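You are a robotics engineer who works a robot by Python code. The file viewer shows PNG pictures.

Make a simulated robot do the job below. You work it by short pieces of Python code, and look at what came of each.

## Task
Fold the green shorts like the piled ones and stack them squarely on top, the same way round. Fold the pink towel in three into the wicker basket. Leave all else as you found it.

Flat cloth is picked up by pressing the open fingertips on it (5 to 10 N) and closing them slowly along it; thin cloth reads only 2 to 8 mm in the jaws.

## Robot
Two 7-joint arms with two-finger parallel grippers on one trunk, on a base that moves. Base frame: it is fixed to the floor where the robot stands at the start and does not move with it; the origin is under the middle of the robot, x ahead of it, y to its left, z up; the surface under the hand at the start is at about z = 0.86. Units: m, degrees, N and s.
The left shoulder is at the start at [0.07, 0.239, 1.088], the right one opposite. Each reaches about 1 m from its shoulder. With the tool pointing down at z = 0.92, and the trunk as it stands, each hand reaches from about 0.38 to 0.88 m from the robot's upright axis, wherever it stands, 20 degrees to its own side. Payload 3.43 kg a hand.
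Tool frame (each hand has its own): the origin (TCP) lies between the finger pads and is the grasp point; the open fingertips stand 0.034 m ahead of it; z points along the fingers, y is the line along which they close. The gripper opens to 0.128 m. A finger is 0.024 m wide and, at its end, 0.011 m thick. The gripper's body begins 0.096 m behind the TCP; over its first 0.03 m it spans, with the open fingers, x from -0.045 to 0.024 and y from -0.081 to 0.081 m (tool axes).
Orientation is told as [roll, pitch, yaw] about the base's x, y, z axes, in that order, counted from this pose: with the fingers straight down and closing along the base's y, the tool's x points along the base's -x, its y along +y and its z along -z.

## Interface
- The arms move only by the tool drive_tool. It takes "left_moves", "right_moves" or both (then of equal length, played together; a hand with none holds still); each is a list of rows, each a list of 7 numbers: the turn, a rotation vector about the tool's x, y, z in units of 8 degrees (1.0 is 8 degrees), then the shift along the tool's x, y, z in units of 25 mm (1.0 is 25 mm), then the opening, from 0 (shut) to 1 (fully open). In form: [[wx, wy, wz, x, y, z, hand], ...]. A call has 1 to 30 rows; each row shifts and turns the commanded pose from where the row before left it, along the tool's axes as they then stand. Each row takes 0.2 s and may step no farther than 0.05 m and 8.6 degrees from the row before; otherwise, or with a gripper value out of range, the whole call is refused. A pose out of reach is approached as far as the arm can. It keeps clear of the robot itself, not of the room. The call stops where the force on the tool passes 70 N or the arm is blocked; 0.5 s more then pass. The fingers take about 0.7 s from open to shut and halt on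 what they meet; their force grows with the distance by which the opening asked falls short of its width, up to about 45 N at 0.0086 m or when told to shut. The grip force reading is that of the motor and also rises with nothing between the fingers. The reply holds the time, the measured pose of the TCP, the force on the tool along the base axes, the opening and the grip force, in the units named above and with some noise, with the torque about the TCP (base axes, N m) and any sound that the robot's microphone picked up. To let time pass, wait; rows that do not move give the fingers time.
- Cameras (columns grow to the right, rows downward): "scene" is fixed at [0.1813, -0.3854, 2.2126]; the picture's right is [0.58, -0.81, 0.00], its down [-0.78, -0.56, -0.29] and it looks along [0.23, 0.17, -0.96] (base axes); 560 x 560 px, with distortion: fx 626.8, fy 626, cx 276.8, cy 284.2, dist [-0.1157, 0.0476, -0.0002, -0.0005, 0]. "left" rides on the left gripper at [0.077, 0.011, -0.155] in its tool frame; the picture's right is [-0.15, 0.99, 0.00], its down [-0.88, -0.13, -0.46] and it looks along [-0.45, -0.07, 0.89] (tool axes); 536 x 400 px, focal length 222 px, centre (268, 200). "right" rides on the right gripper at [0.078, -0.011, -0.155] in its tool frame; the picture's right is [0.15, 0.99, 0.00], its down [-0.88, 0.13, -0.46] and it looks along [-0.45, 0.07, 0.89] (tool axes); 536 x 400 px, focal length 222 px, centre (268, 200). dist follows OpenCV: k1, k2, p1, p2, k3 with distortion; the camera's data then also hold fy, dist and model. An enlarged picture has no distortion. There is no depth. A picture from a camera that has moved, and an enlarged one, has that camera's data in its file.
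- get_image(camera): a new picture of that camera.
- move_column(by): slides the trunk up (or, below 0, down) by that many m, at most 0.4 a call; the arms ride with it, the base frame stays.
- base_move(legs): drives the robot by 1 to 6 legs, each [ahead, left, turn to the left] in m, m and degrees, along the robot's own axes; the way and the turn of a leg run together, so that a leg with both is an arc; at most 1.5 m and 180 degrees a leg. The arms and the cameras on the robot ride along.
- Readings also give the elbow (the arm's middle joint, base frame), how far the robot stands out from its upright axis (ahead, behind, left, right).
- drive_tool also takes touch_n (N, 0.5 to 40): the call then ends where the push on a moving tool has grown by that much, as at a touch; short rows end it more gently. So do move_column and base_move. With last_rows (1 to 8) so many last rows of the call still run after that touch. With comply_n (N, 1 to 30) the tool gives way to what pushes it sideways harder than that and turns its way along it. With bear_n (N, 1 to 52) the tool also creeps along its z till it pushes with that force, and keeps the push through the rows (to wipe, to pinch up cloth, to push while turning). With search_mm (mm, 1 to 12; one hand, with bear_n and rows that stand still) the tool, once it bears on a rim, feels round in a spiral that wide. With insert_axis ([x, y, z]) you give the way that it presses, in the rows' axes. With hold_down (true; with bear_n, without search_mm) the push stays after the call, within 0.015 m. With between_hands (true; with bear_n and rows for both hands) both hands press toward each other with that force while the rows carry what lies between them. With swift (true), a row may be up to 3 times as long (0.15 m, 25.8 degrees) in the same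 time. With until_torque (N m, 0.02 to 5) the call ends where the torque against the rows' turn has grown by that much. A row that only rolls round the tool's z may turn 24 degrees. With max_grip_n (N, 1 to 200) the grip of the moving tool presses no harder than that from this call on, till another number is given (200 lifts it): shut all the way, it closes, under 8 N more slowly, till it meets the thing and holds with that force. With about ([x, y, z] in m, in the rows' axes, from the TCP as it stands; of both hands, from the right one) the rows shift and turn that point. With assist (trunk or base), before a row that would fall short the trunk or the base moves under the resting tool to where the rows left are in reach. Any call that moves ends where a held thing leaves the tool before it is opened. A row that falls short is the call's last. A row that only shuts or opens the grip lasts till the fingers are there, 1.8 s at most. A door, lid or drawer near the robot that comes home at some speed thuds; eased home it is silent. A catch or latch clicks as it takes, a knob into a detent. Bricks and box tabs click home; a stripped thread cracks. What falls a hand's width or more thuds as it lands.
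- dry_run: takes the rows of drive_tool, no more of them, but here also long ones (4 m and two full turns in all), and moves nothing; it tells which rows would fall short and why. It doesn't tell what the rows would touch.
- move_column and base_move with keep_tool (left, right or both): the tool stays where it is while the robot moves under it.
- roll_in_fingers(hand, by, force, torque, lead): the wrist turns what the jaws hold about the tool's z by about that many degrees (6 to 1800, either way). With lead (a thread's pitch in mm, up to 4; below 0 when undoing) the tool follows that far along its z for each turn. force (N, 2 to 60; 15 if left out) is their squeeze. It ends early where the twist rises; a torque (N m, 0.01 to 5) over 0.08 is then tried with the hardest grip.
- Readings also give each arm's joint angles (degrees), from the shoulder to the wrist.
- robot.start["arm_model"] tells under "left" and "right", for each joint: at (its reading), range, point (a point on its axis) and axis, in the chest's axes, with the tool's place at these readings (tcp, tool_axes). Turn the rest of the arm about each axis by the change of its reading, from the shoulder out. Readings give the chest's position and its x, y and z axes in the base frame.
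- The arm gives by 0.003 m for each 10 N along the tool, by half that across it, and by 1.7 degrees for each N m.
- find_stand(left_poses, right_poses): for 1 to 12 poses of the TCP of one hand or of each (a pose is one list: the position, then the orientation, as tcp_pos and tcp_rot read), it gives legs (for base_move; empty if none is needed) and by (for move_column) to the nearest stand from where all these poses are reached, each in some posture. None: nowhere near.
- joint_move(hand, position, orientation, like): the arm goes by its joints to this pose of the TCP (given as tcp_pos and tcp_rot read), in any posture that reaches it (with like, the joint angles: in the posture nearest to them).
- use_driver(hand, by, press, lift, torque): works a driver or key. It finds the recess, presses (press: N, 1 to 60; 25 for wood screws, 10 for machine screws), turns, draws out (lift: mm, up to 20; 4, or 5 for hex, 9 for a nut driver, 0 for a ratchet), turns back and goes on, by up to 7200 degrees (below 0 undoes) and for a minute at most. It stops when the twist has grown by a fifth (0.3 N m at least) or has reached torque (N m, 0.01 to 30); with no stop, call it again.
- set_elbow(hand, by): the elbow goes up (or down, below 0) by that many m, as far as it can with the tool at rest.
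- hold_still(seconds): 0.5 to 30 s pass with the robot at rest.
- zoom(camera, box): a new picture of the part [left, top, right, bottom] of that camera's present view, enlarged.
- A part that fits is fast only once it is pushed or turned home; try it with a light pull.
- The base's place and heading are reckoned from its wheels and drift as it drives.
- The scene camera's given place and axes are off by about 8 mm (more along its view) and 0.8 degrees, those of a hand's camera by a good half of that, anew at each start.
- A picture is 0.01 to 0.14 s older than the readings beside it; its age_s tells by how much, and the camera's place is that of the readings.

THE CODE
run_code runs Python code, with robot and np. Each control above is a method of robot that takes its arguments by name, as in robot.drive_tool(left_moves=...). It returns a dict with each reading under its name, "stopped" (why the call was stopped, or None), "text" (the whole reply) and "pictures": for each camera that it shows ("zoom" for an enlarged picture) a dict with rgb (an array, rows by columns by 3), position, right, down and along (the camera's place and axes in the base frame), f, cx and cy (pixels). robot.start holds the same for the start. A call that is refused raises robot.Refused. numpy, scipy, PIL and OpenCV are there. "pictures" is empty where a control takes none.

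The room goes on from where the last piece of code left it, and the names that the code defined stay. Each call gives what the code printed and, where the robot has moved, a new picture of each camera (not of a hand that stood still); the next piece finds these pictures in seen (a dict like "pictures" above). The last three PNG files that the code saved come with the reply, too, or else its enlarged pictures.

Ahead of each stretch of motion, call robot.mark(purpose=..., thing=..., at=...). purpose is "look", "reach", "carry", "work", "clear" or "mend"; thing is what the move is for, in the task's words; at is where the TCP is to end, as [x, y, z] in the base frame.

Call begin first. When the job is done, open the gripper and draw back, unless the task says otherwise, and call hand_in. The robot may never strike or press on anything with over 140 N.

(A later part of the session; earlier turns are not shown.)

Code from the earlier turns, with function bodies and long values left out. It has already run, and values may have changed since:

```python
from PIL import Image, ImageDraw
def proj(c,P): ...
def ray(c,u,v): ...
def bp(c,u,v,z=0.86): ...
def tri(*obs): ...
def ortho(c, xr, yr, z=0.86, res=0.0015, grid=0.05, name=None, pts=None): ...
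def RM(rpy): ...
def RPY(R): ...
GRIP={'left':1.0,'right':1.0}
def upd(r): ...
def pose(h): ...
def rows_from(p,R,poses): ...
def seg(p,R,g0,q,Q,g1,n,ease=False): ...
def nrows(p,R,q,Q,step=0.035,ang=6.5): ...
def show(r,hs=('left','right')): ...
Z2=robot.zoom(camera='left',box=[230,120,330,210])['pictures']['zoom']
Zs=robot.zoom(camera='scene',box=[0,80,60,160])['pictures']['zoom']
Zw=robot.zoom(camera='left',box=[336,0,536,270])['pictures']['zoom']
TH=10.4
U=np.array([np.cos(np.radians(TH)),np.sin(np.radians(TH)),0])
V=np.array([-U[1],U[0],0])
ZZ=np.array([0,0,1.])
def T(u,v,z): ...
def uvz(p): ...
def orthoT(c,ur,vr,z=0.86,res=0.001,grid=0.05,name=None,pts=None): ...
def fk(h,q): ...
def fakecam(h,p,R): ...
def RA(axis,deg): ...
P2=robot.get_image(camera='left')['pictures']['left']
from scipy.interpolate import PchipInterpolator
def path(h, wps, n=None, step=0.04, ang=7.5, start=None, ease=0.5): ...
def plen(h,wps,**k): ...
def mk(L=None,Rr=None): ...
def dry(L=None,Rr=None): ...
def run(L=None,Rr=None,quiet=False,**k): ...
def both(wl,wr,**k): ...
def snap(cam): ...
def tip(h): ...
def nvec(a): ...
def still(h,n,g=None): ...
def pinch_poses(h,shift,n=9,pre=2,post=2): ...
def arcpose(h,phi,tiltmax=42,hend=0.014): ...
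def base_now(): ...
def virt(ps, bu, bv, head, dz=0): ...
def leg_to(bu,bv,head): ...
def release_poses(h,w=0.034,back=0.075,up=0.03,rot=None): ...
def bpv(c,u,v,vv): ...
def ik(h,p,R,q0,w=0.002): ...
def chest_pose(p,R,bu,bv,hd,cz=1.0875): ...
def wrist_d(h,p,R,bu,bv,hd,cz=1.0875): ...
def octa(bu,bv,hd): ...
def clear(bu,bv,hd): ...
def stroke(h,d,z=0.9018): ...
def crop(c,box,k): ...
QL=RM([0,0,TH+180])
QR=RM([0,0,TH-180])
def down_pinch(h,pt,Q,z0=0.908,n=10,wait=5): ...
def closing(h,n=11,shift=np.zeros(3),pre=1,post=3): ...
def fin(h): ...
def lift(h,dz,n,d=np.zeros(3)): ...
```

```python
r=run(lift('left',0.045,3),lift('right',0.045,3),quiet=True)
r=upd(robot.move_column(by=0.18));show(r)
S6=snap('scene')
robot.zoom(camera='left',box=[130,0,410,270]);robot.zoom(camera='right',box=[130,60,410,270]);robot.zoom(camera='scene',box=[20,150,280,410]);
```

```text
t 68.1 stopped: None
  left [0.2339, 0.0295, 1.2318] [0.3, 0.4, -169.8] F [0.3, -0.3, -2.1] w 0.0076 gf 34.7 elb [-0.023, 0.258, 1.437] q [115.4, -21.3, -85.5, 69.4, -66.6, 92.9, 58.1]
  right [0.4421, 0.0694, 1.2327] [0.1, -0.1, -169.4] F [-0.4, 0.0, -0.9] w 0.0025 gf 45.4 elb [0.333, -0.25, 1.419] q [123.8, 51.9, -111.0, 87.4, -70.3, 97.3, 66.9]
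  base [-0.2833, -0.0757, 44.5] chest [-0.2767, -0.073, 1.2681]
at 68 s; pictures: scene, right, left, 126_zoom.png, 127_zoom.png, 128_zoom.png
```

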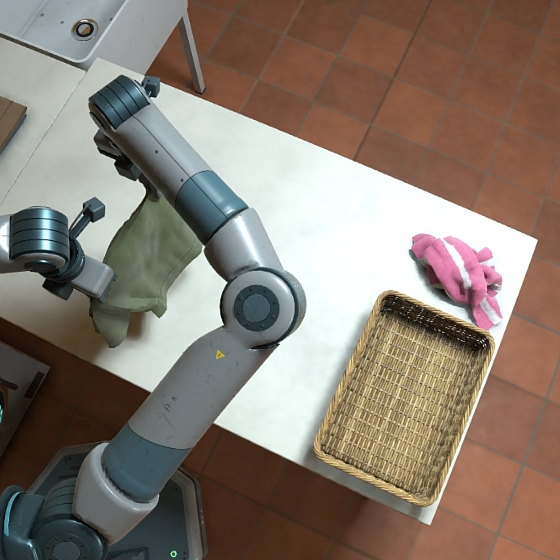

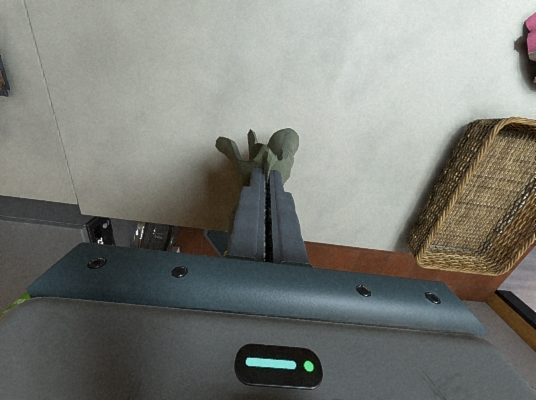

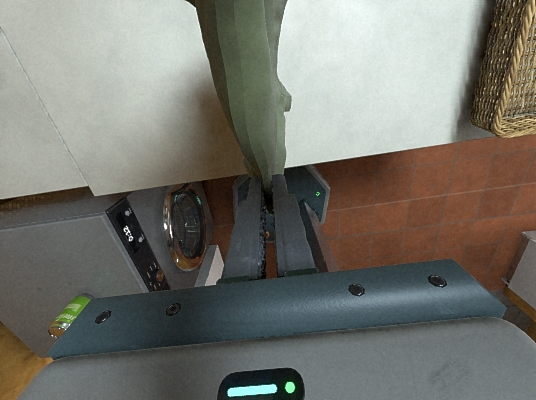

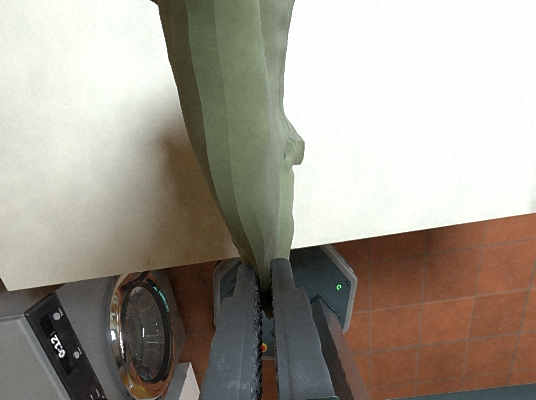

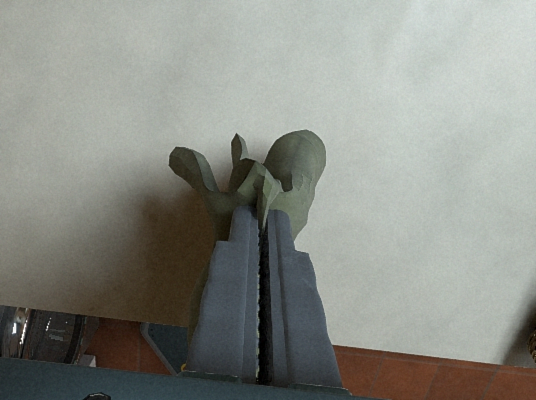

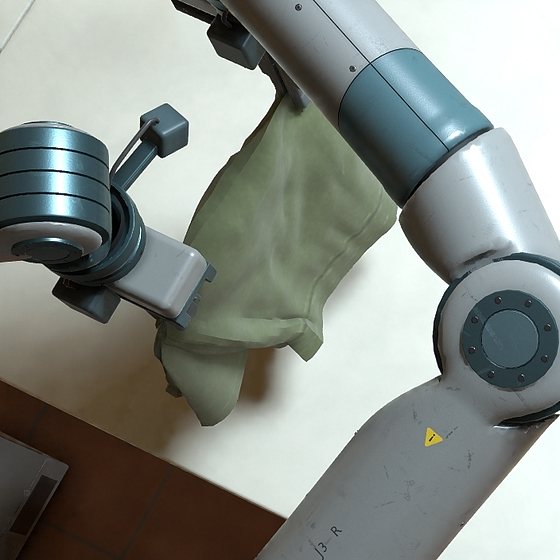

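```python
a6=snap('left')
print('can',uvz(bp(a6,55,332,0.85)).round(2),uvz(bp(a6,80,303,1.0)).round(2))
lg=leg_to(0.0,0.095,73);print(lg)
r=upd(robot.base_move(legs=[lg]));show(r)
print(uvz(base_now()[0]),base_now()[1]-TH,r['stands out'],uvz(tip('left')),uvz(tip('right')))
S7=snap('scene');a=snap('left');b=snap('right')
orthoT(b,(0.1,0.85),(0.3,1.05),z=0.878,res=0.0009,name='o1.png',pts=[uvz(tip('left')),uvz(tip('right'))])
orthoT(a,(0.1,0.85),(0.3,1.05),z=0.878,res=0.0009,name='o2.png',pts=[uvz(tip('left')),uvz(tip('right'))])
```

```text
can [-0.39  0.9   0.85] [-0.1   0.52  1.  ]
[0.2740717587073764, -0.1680432568330681, 38.900000000000006]
t 74.3 stopped: None
  left [0.323, 0.4877, 1.2332] [0.3, 0.5, -131.7] F [0.8, 0.4, -1.8] w 0.0073 gf 33.5 elb [-0.019, 0.51, 1.438] q [115.5, -21.3, -85.4, 69.5, -66.5, 92.9, 58.0]
  right [0.4619, 0.648, 1.2345] [0.0, 0.0, -131.3] F [-0.3, 0.0, -0.8] w 0.0025 gf 44.7 elb [0.574, 0.331, 1.42] q [124.0, 51.9, -111.0, 87.5, -70.2, 97.3, 67.0]
  base [-0.0204, 0.0887, 82.9] chest [-0.0149, 0.0919, 1.2681]
[-0.00405281  0.09092538  0.        ] 72.5 [0.71, 0.3, 0.31, 0.64] [0.40607625 0.4214219  1.19920176] [0.57128807 0.55397252 1.2005    ]
at 75 s; pictures: scene, right, left, o1.png, o2.png
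```

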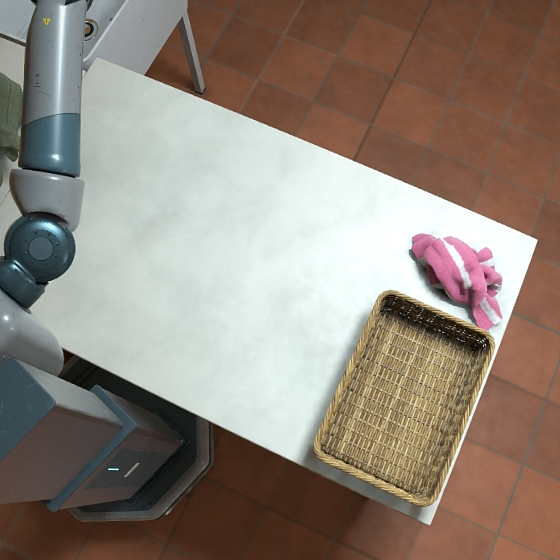

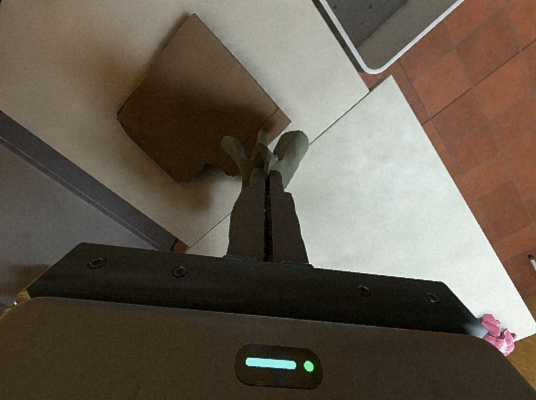

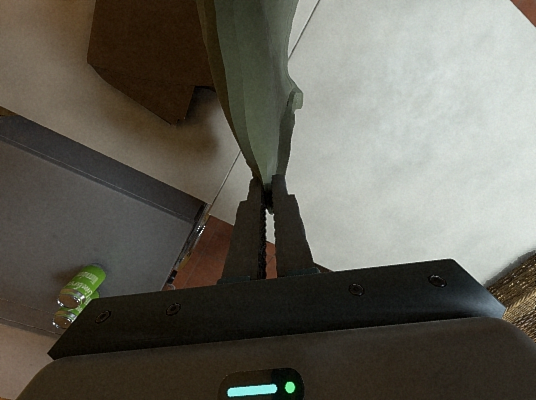

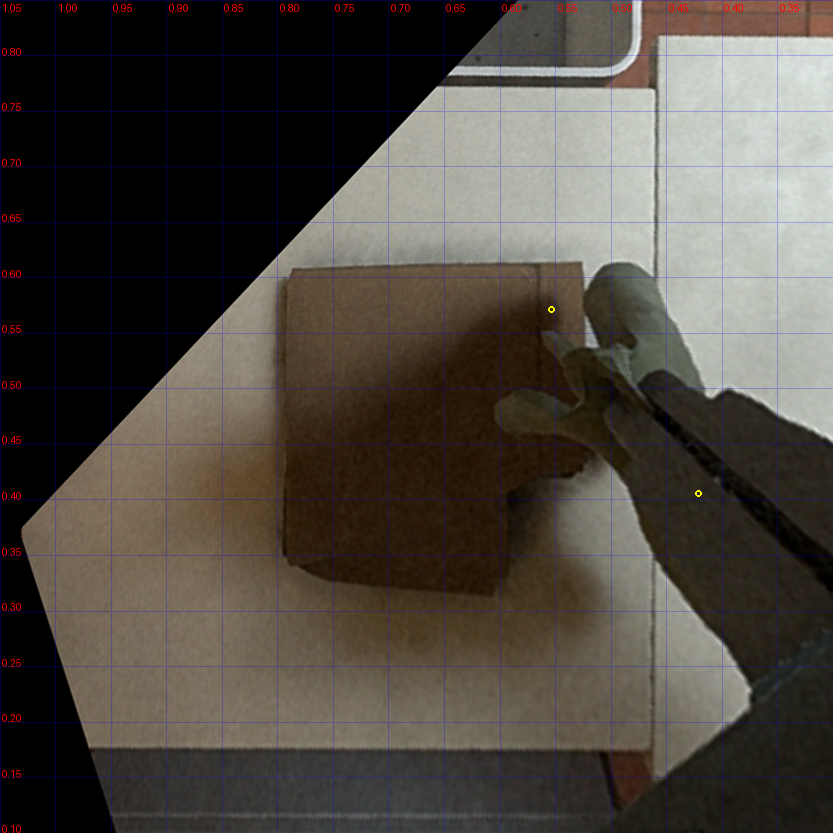

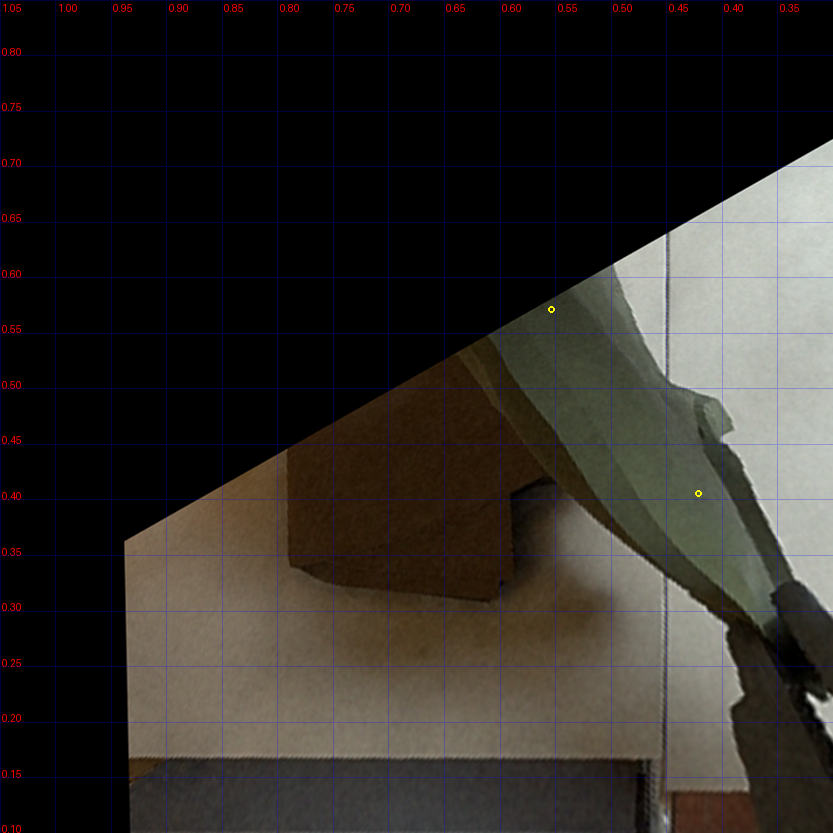

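```python
UL,UR=0.364,0.584
def laypose(h,v,z,tl,out=0,g=0.0,du=0):
    Q=RA(U,out)@RA(V,-tl)@(QL if h=='left' else QR)
    return (T((UL if h=='left' else UR)+du,v,z)-Q[:,2]*0.034,Q,g)
LAY=[(0.48,1.10,4),(0.53,1.078,7),(0.56,1.054,9),(0.61,1.03,12),(0.66,0.99,16),(0.705,0.948,19),(0.738,0.915,21),(0.765,0.899,21)]
n=8
# turn about the middle so that the hands keep their distance
m0=(tip('left')+tip('right'))/2;m1=T((UL+UR)/2,0.455,1.15);d0=tip('right')-tip('left');a0=np.degrees(np.arctan2(d0@V,d0@U));print(a0,np.linalg.norm(d0))
L=[];Rr=[]
for i in range(1,n+1):
    t=i/n;t=0.4*t+0.6*(0.5-0.5*np.cos(np.pi*t));an=a0*(1-t);m=m0+(m1-m0)*t;m[2]=m0[2]+(m1[2]-m0[2])*t*t;hd=(np.linalg.norm(d0)*(1-t)+(UR-UL)*t)/2
    L.append((m-nvec(an)*hd+ZZ*0.034,RA(ZZ,an)@QL,0));Rr.append((m+nvec(an)*hd+ZZ*0.034,RA(ZZ,an)@QR,0))
ok=dry(L+[laypose('left',*w) for w in LAY]+[laypose('left',0.83,0.905,21,14,0.5)],Rr+[laypose('right',*w) for w in LAY]+[laypose('right',0.83,0.905,21,14,0.5)])
if ok:
    r=run(L,Rr)
    robot.zoom(camera='left',box=[130,0,410,270]);robot.zoom(camera='right',box=[130,60,410,270]);robot.zoom(camera='scene',box=[0,60,180,240]);
```

```text
38.74031930294159 0.21181665748280915
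dry: every row is in reach
t 79.4 stopped: None
  left [0.2764, 0.5143, 1.183] [0.2, 0.1, -169.5] F [1.8, 0.5, -1.7] w 0.0073 gf 33.9 elb [-0.063, 0.554, 1.396] q [107.8, -14.3, -85.5, 80.2, -73.1, 92.5, 23.3]
  right [0.4916, 0.5536, 1.1836] [-0.2, -0.2, -169.3] F [-1.9, 0.1, -1.2] w 0.0025 gf 44.4 elb [0.626, 0.242, 1.382] q [128.8, 66.4, -116.2, 105.8, -73.3, 95.1, 108.9]
  base [-0.0204, 0.0886, 82.9] chest [-0.0148, 0.0922, 1.2685]
  > left joints allow a turn about the tool's z of: [190.0, -160.0]
  > right joints allow a turn about the tool's z of: [60.0, -280.0]
at 80 s; pictures: scene, right, left, 138_zoom.png, 139_zoom.png, 140_zoom.png
```

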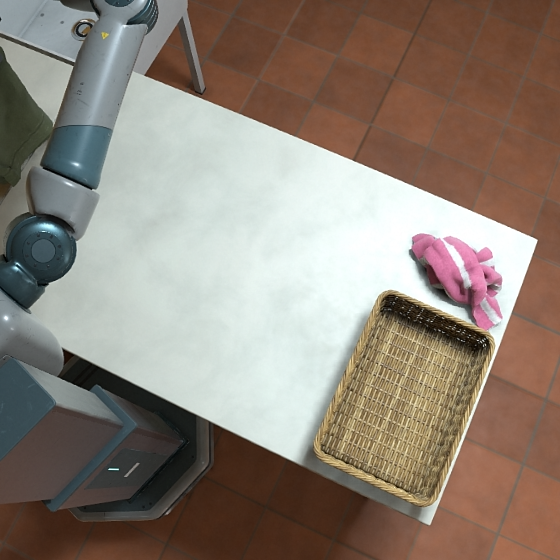

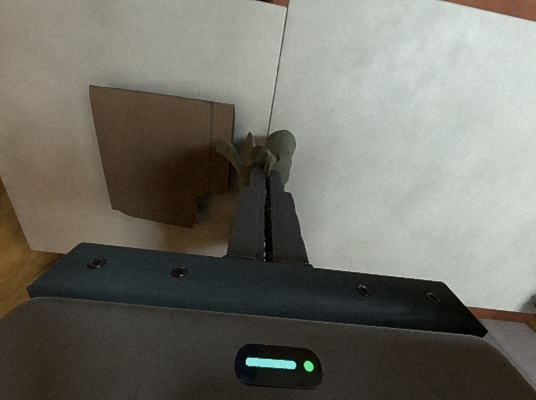

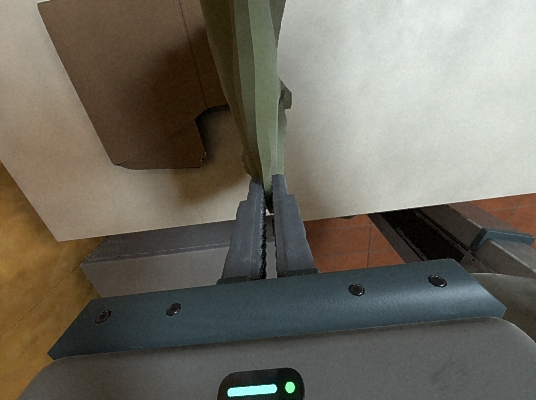

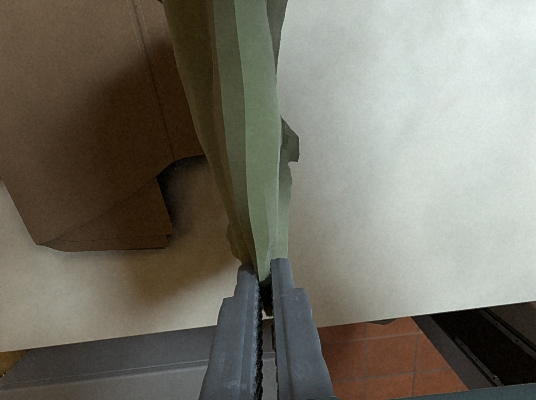

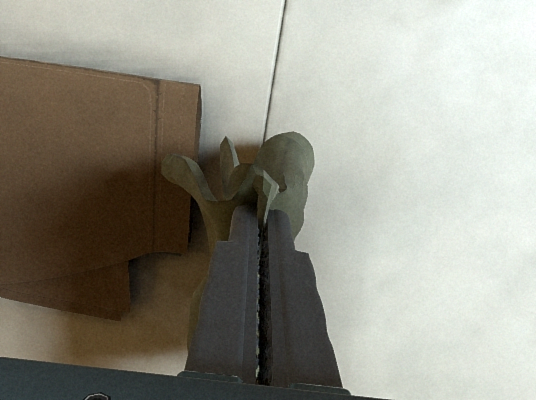

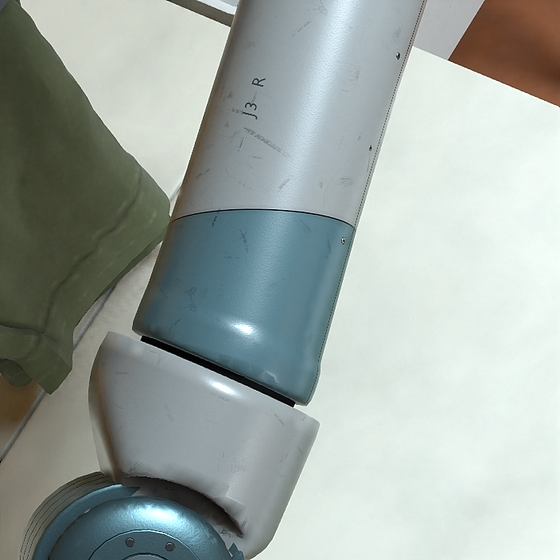

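```python
zl=robot.zoom(camera='left',box=[130,0,410,270])['pictures']['zoom'];zr=robot.zoom(camera='right',box=[130,60,410,270])['pictures']['zoom'];zs=robot.zoom(camera='scene',box=[0,60,180,240])['pictures']['zoom']
for n,o in dict(near=[(zs,52,393),(zl,298,160)],far=[(zs,170,215),(zr,295,133)]).items():
    p,e=tri(*o);print(n,uvz(p).round(3),e)
for q in [(168,158),(226,138)]:
    print([uvz(bp(zr,*q,z)).round(3) for z in (0.95,0.98,1.05)])
print(uvz(tip('left')),uvz(tip('right')))
```

```text
near [0.407 0.407 0.916] [0.0038630544424809125, 0.0038630544424809606]
far [0.59  0.423 0.888] [0.0019425803233497742, 0.0019425803233497616]
[array([0.559, 0.541, 0.95 ]), array([0.567, 0.535, 0.98 ]), array([0.585, 0.521, 1.05 ])]
[array([0.585, 0.49 , 0.95 ]), array([0.591, 0.488, 0.98 ]), array([0.605, 0.484, 1.05 ])]
[0.3647597  0.45583674 1.14900026] [0.58333983 0.45588001 1.14960041]
at 81 s; pictures: 142_zoom.png, 143_zoom.png, 144_zoom.png
```

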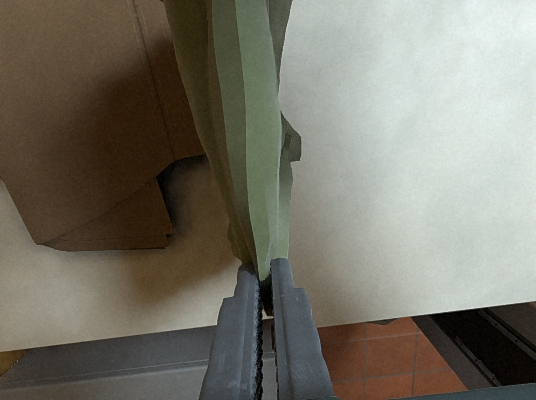

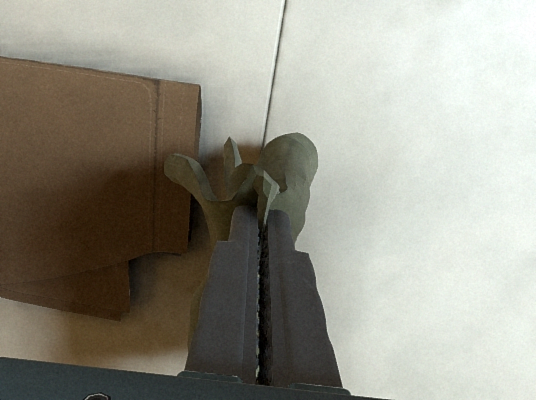

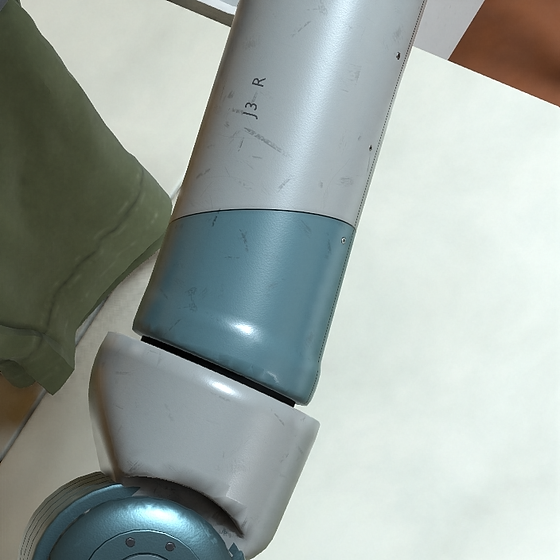

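```python
UL,UR=0.368,0.586
def laypath(h,wps,n):
    W_=np.array(wps,float);s=np.r_[0,np.cumsum(np.linalg.norm(np.diff(W_[:,:2],axis=0),axis=1))];f=PchipInterpolator(s,W_)
    return [laypose(h,*f(s[-1]*i/n)) for i in range(1,n+1)]
W1=[(0.456,1.149,0),(0.478,1.10,3),(0.505,1.062,6),(0.56,1.042,9),(0.62,1.018,13)]
L=laypath('left',W1,11);Rr=laypath('right',W1,11)
robot.mark(purpose='carry',thing='green shorts, onto the pile',at=laypose('right',0.765,0.899,21)[0].tolist())
r=run(L,Rr)
robot.zoom(camera='left',box=[130,0,410,270]);robot.zoom(camera='right',box=[130,60,410,270]);robot.zoom(camera='scene',box=[0,60,180,240]);
```

```text
t 83.5 stopped: None
  left [0.2431, 0.6746, 1.0518] [0.0, 12.7, -169.6] F [4.1, 0.1, -1.2] w 0.0073 gf 33.9 elb [-0.145, 0.604, 1.294] q [93.6, -2.3, -92.6, 76.8, -87.6, 75.5, 6.7]
  right [0.4581, 0.7142, 1.0502] [0.1, 13.1, -169.8] F [-3.4, 0.0, 0.3] w 0.0025 gf 45.2 elb [0.542, 0.402, 1.366] q [110.4, 44.1, -121.0, 88.3, -87.2, 79.4, 113.6]
  base [-0.0204, 0.0886, 82.9] chest [-0.0155, 0.0938, 1.2679]
  > left joints allow a turn about the tool's z of: [170.0, -170.0]
  > right joints allow a turn about the tool's z of: [60.0, -280.0]
at 84 s; pictures: scene, right, left, 146_zoom.png, 147_zoom.png, 148_zoom.png
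```

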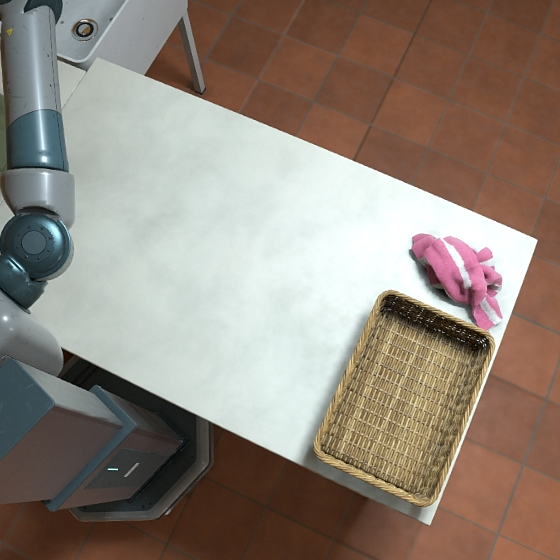

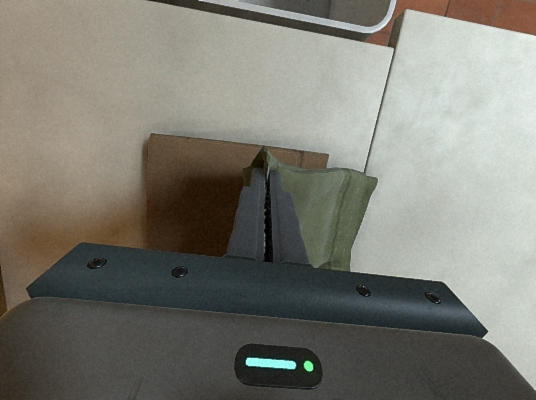

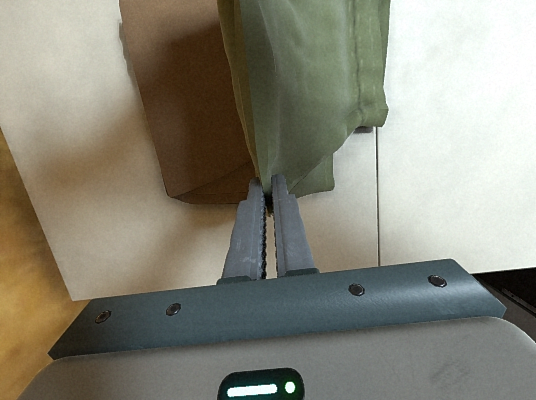

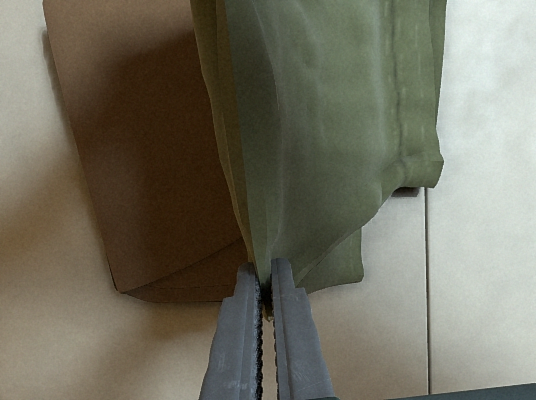

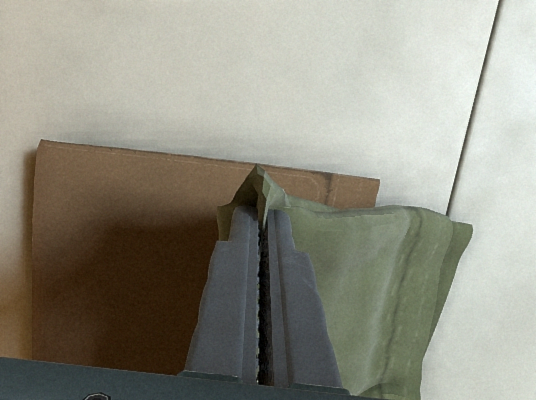

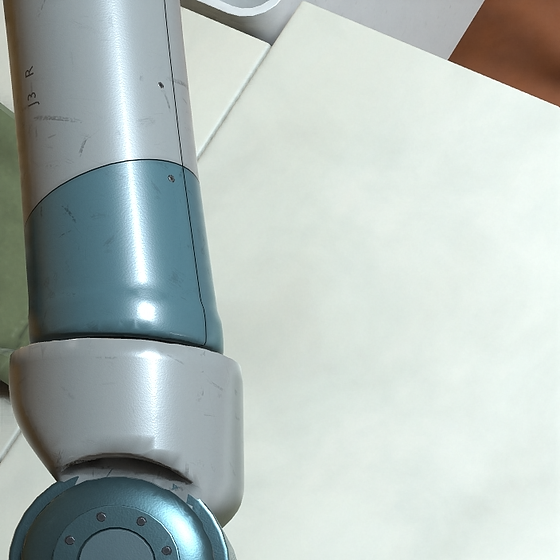

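```python
a=snap('left');b=snap('right')
orthoT(b,(0.25,0.7),(0.38,0.85),z=0.872,res=0.0006,name='o1.png',pts=[uvz(tip('left')),uvz(tip('right'))])
orthoT(a,(0.25,0.7),(0.38,0.85),z=0.872,res=0.0006,name='o2.png',pts=[uvz(tip('left')),uvz(tip('right'))])
```

```text
at 84 s; pictures: o1.png, o2.png
```

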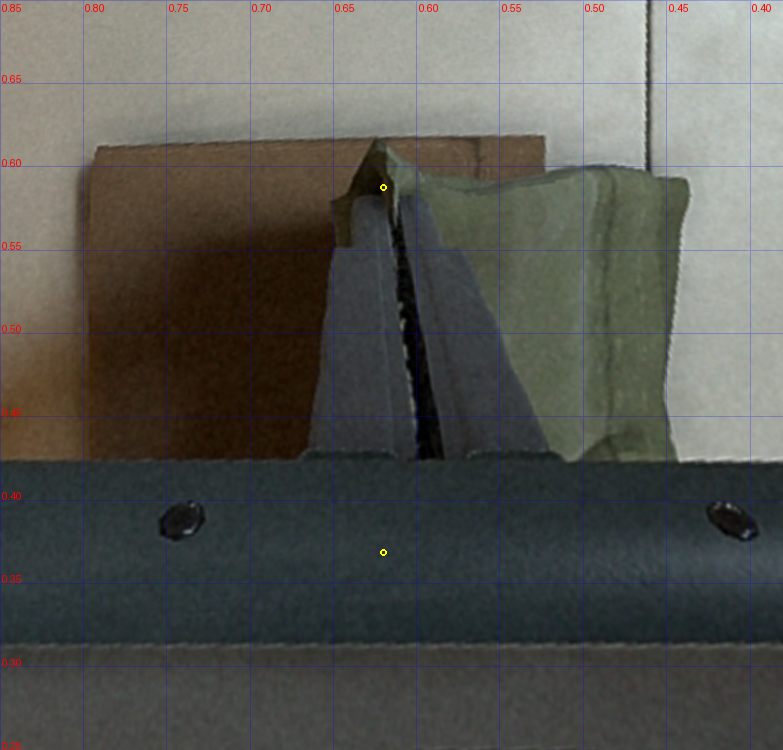

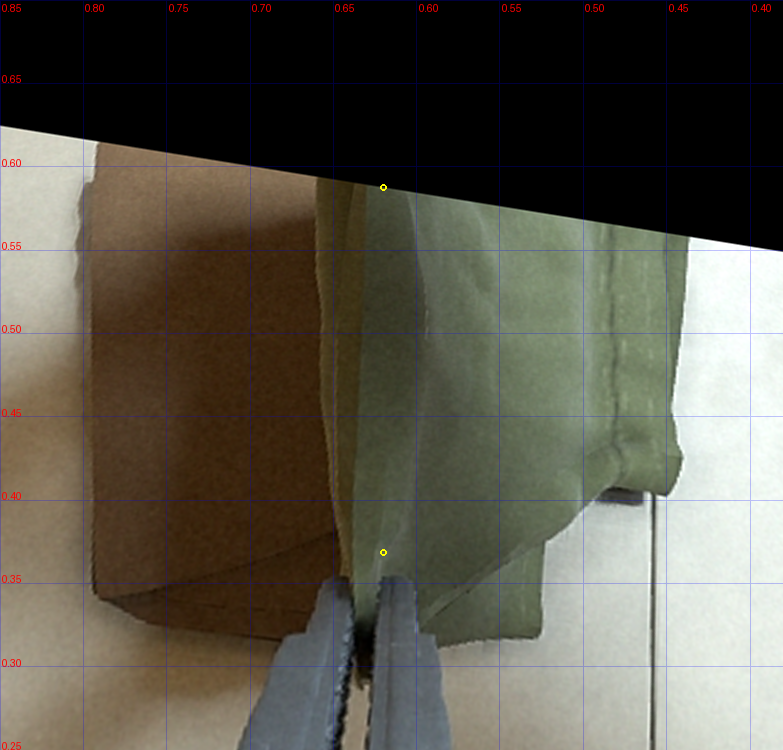

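```python
def laypath2(h,wps,n):
    W_=np.array(wps,float);s=np.r_[0,np.cumsum(np.linalg.norm(np.diff(W_[:,:2],axis=0),axis=1))];f=PchipInterpolator(s,W_);out=[]
    for i in range(1,n+1):
        t=i/n;t=1-(1-t)**1.3
        v,z,tl,du,sk=f(s[-1]*t);sg=-1 if h=='left' else 1
        out.append(laypose(h,v+sg*sk,z,tl,du=du-sg*0.001*min(1,3*t)))
    return out
W2=[(0.62,1.018,13,0,0),(0.672,0.985,17,0.016,0.005),(0.715,0.948,20,0.018,0.006),(0.745,0.920,21,0.012,0.004),(0.767,0.903,21,0.007,0.002)]
L=laypath2('left',W2,11);Rr=laypath2('right',W2,11)
if dry(L,Rr):
    r=run(L,Rr)
    a=snap('left');b=snap('right')
    orthoT(b,(0.25,0.7),(0.43,0.9),z=0.885,res=0.0006,name='o1.png',pts=[uvz(tip('left')),uvz(tip('right'))])
    orthoT(a,(0.25,0.7),(0.43,0.9),z=0.885,res=0.0006,name='o2.png',pts=[uvz(tip('left')),uvz(tip('right'))])
```

```text
dry: every row is in reach
t 86.6 stopped: None
  left [0.2209, 0.818, 0.9358] [0.3, 21.1, -169.4] F [4.1, -3.0, 0.6] w 0.0074 gf 34.7 elb [-0.133, 0.596, 1.201] q [80.9, -4.0, -90.8, 46.8, -88.2, 64.0, -23.4]
  right [0.4326, 0.8606, 0.9352] [0.3, 20.7, -169.7] F [-2.4, -1.0, 2.6] w 0.0025 gf 44.5 elb [0.397, 0.522, 1.26] q [91.1, 19.8, -119.4, 45.2, -89.7, 73.3, 100.7]
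  base [-0.0204, 0.0886, 82.9] chest [-0.0166, 0.0938, 1.268]
  > left joints allow a turn about the tool's z of: [140.0, -190.0]
  > right joints allow a turn about the tool's z of: [70.0, -270.0]
at 87 s; pictures: scene, right, left, o1.png, o2.png
```

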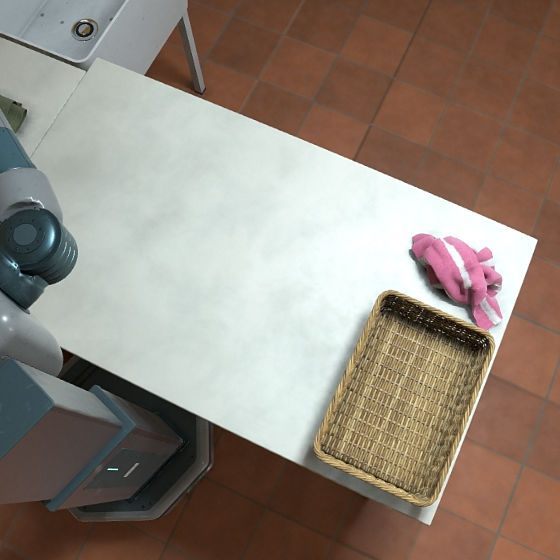

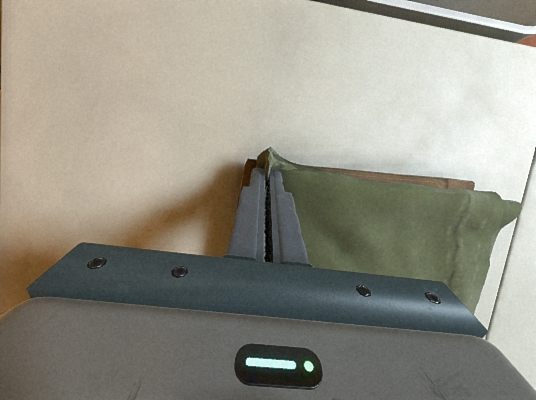

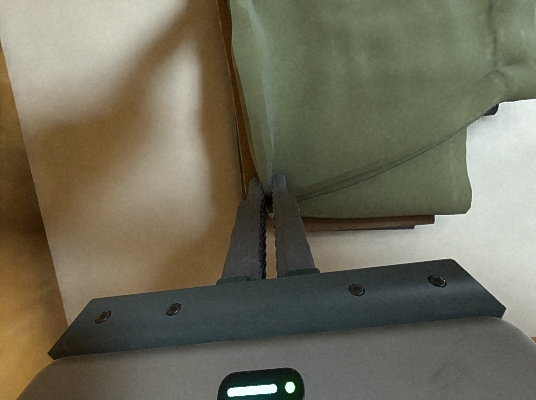

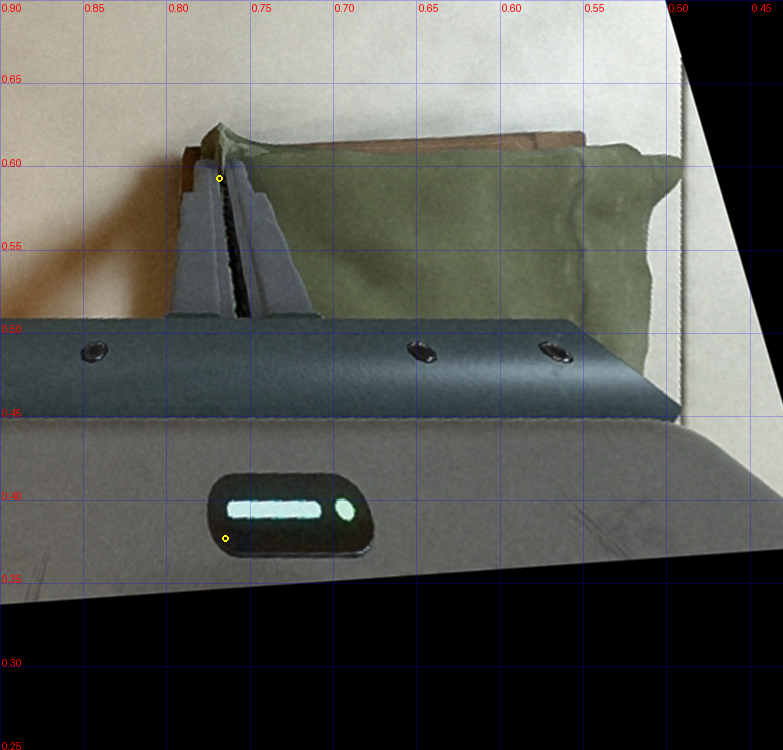

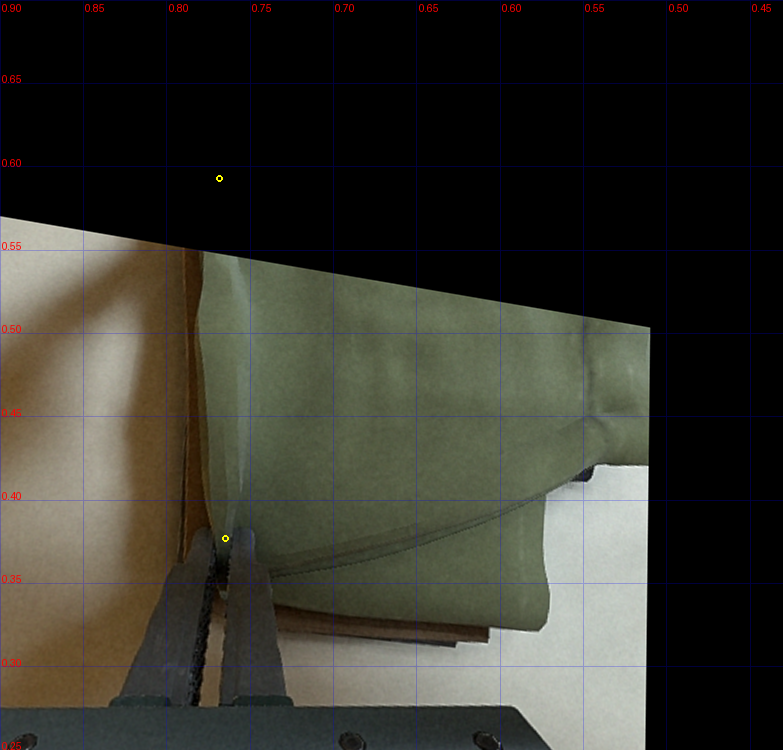

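```python
z1=robot.zoom(camera='right',box=[400,140,536,260])['pictures']['zoom'];z2=robot.zoom(camera='scene',box=[0,90,45,150])['pictures']['zoom'];z3=robot.zoom(camera='left',box=[380,60,536,250])['pictures']['zoom']
print(uvz(b['position']),uvz(a['position']))
```

```text
[0.59787776 0.77917227 1.1074    ] [0.38176782 0.7533602  1.1091    ]
at 87 s; pictures: 157_zoom.png, 158_zoom.png, 159_zoom.png
```

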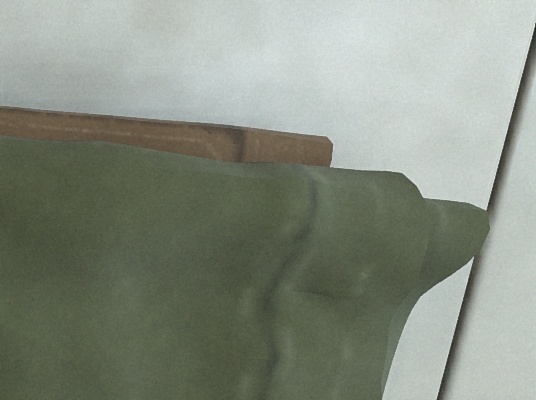

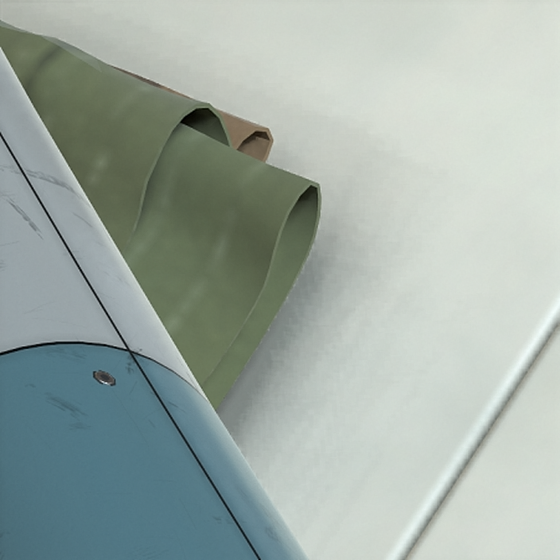

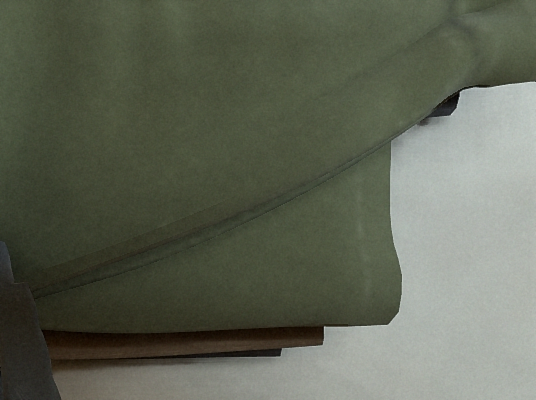

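```python
p,e=tri((z2,268,128),(z1,331,140));print('brown waist corner now',uvz(p).round(4),e)
p,e=tri((Zs,259,191),(Z2,233,357));print('before (scene+P1)',uvz(p).round(4),e)
print('scene ray now',uvz(bp(z2,268,128,0.878)).round(4),'before',uvz(bp(Zs,258,189,0.878)).round(4))
print('seam px',bp(z2,393,558).round(4),bp(z2,558,310).round(4),bp(Zs,270,558).round(4),bp(Zs,558,122).round(4))
p,e=tri((z2,316,184),(z1,487,210));print('green inner corner',uvz(p).round(4),e)
p,e=tri((z2,205,102),(z1,404,174));print('green outer corner',uvz(p).round(4),e)
p,e=tri((Zw,323,238),(b,247,159));print('brown crease corner',uvz(p).round(4),e)
p,e=tri((Zw,323,238),(P2,349,266));print('brown crease corner before',uvz(p).round(4),e)
z4=robot.zoom(camera='right',box=[215,125,325,215])['pictures']['zoom'];z5=robot.zoom(camera='left',box=[200,100,330,240])['pictures']['zoom']
```

```text
brown waist corner now [0.6217 0.5404 0.8762] [0.00034413573890777234, 0.0003441357389077738]
before (scene+P1) [0.6263 0.5344 0.8574] [6.5312459054054e-05, 6.531245905395068e-05]
scene ray now [0.6214 0.5391 0.878 ] before [0.6191 0.5208 0.878 ]
seam px [0.4386 0.5369 0.86  ] [0.5225 0.5517 0.86  ] [0.4086 0.5305 0.86  ] [0.6064 0.566  0.86  ]
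green inner corner [0.6052 0.5051 0.8959] [7.163292922866444e-05, 7.163292922869113e-05]
green outer corner [0.6119 0.5419 0.9018] [9.674005812677053e-05, 9.674005812674335e-05]
brown crease corner [0.6097 0.7897 0.8861] [0.0016725728683157147, 0.001672572868315709]
brown crease corner before [0.6037 0.7804 0.8965] [0.000440164928587403, 0.0004401649285874937]
at 87 s; pictures: 160_zoom.png, 161_zoom.png
```

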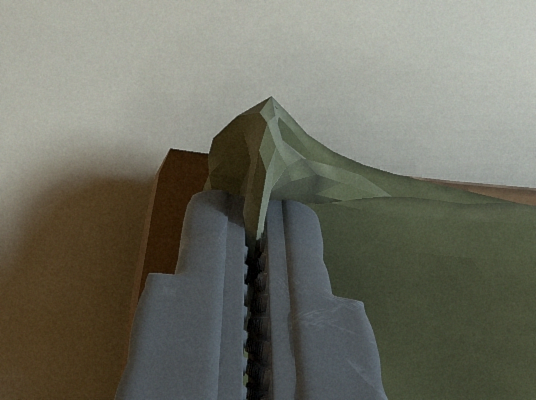

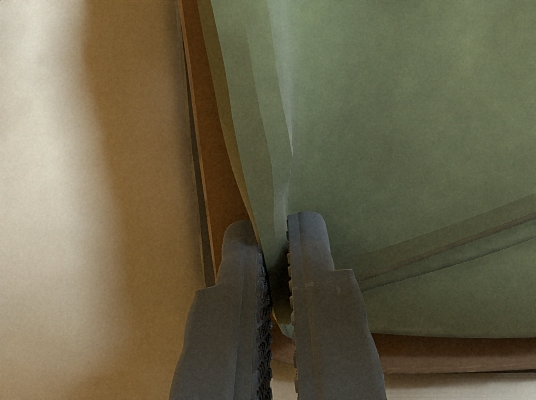

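```python
def lp(h,v,z,out=0,g=0.0,du=0.008):
    sg=-1 if h=='left' else 1
    return laypose(h,v+sg*0.002,z,21,out,g,du=du-sg*0.002)
seq=[(0.768,0.912,0,0),(0.774,0.917,1,0),(0.781,0.916,2,0),(0.785,0.911,3,0),(0.785,0.909,3,0)]
L=[lp('left',*s) for s in seq];Rr=[lp('right',*s) for s in seq]
seq2=[(0.791,0.909,4,0.14),(0.799,0.910,6,0.27),(0.807,0.912,8,0.40),(0.807,0.912,8,0.40)]
L2=[lp('left',*s) for s in seq2];R2=[lp('right',*s) for s in seq2]
if dry(L+L2,Rr+R2):
    r=run(L,Rr)
    robot.mark(purpose='clear',thing='green shorts on the pile',at=R2[-1][0].tolist())
    r=run(L2,R2)
    z4=robot.zoom(camera='right',box=[170,100,370,250])['pictures']['zoom'];z5=robot.zoom(camera='left',box=[150,40,390,240])['pictures']['zoom']
```

```text
dry: every row is in reach
t 88.4 stopped: None
  left [0.2177, 0.8358, 0.9404] [-3.6, 21.1, -171.0] F [2.7, -1.2, -0.3] w 0.0073 gf 33.6 elb [-0.131, 0.596, 1.206] q [81.6, -4.3, -91.6, 45.8, -90.0, 62.5, -24.2]
  right [0.428, 0.8773, 0.9407] [-3.3, 21.4, -170.5] F [-1.8, -0.1, 1.1] w 0.0025 gf 44.6 elb [0.393, 0.524, 1.262] q [91.3, 19.3, -119.1, 44.7, -91.0, 70.8, 101.7]
  base [-0.0204, 0.0886, 82.9] chest [-0.0167, 0.0943, 1.268]
  > left joints allow a turn about the tool's z of: [140.0, -200.0]
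  > right joints allow a turn about the tool's z of: [70.0, -270.0]
t 90.4 stopped: None
  left [0.2146, 0.8527, 0.9442] [-8.4, 20.9, -172.6] F [0.7, -0.2, -0.9] w 0.0512 gf 0.0 elb [-0.132, 0.597, 1.21] q [82.4, -4.2, -93.2, 46.2, -93.0, 60.1, -23.3]
  right [0.4258, 0.8966, 0.9433] [-8.5, 20.9, -172.9] F [-0.5, 0.4, 0.9] w 0.0515 gf 0.3 elb [0.392, 0.524, 1.26] q [91.0, 19.2, -118.4, 43.8, -92.1, 66.8, 103.5]
  base [-0.0204, 0.0886, 82.9] chest [-0.0166, 0.0946, 1.2679]
  > left joints allow a turn about the tool's z of: [140.0, -190.0]
  > right joints allow a turn about the tool's z of: [70.0, -270.0]
at 91 s; pictures: scene, right, left, 165_zoom.png, 166_zoom.png
```

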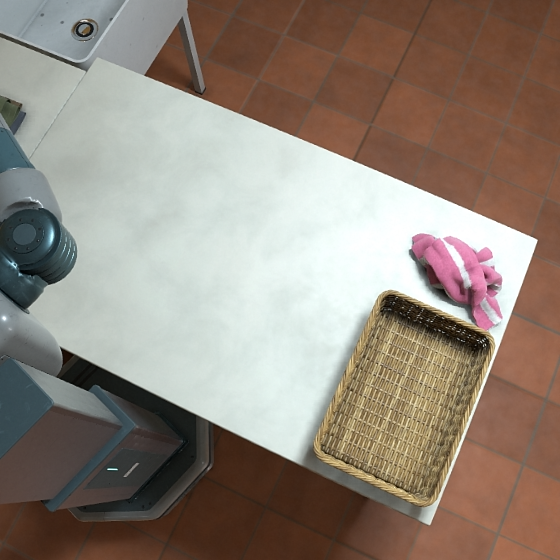

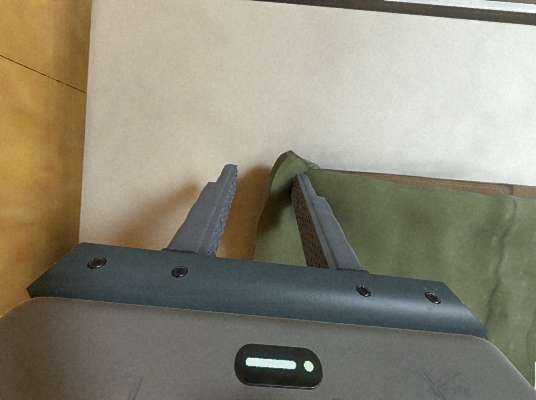

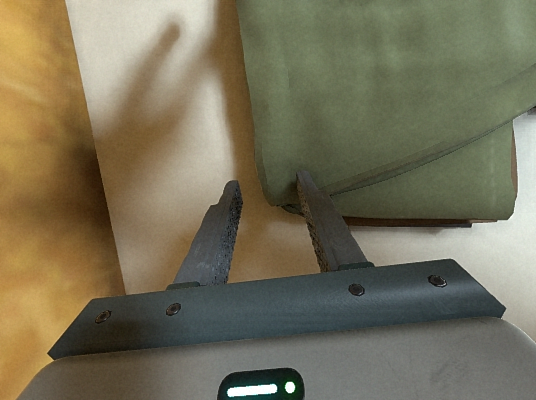

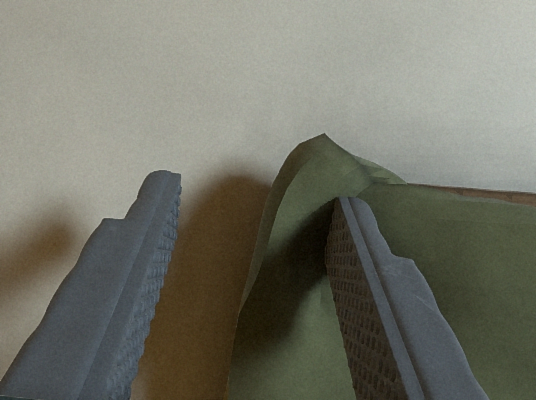

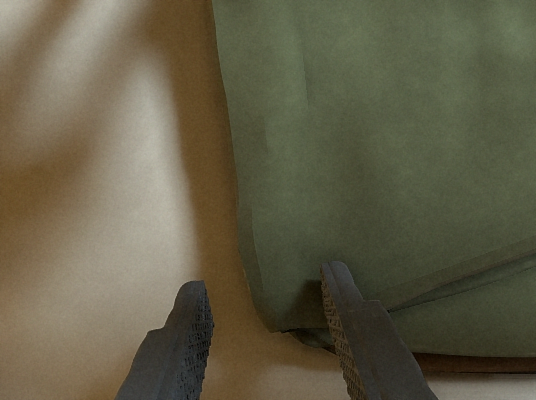

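```python
def away(h,u,v,z,Q,g):
    p,R=pose(h)
    return [(p+ZZ*0.04-V*0.002,R,GRIP[h]),(T(u,v,z),Q,g)]
wl=away('left',0.33,0.62,1.12,RA(V,-14)@QL,0.7);wr=away('right',0.58,0.58,1.14,RA(V,-5)@QR,0.7)
L,Rr=both(wl,wr,step=0.033)
if dry(L,Rr):
    robot.mark(purpose='clear',thing='green shorts on the pile',at=wr[-1][0].tolist())
    r=run(L,Rr)
    a=snap('left');b=snap('right')
    zb_=robot.zoom(camera='right',box=[20,60,320,290])['pictures']['zoom'];za_=robot.zoom(camera='left',box=[40,0,400,240])['pictures']['zoom']
    orthoT(zb_,(0.25,0.7),(0.43,0.9),z=0.895,res=0.0006,name='o1.png')
    orthoT(za_,(0.25,0.7),(0.43,0.9),z=0.89,res=0.0006,name='o2.png')
    z2=robot.zoom(camera='scene',box=[0,90,45,150])['pictures']['zoom'];Image.fromarray(z2['rgb']).save('o3.png')
```

```text
dry: every row is in reach
t 94.7 stopped: None
  left [0.2131, 0.6677, 1.1197] [-0.2, 13.9, -169.7] F [0.6, -0.3, -0.4] w 0.0893 gf 0.0 elb [-0.181, 0.607, 1.332] q [98.4, 2.5, -88.7, 83.0, -84.3, 78.7, 8.5]
  right [0.4665, 0.6734, 1.1396] [-0.1, 4.8, -169.6] F [-0.5, 0.3, 0.4] w 0.0897 gf 0.0 elb [0.573, 0.351, 1.391] q [117.6, 51.1, -115.8, 90.5, -78.0, 87.5, 107.7]
  base [-0.0204, 0.0886, 82.9] chest [-0.0159, 0.0933, 1.2679]
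  > left joints allow a turn about the tool's z of: [180.0, -200.0]
  > right joints allow a turn about the tool's z of: [60.0, -280.0]
at 95 s; pictures: scene, right, left, o1.png, o2.png, o3.png
```

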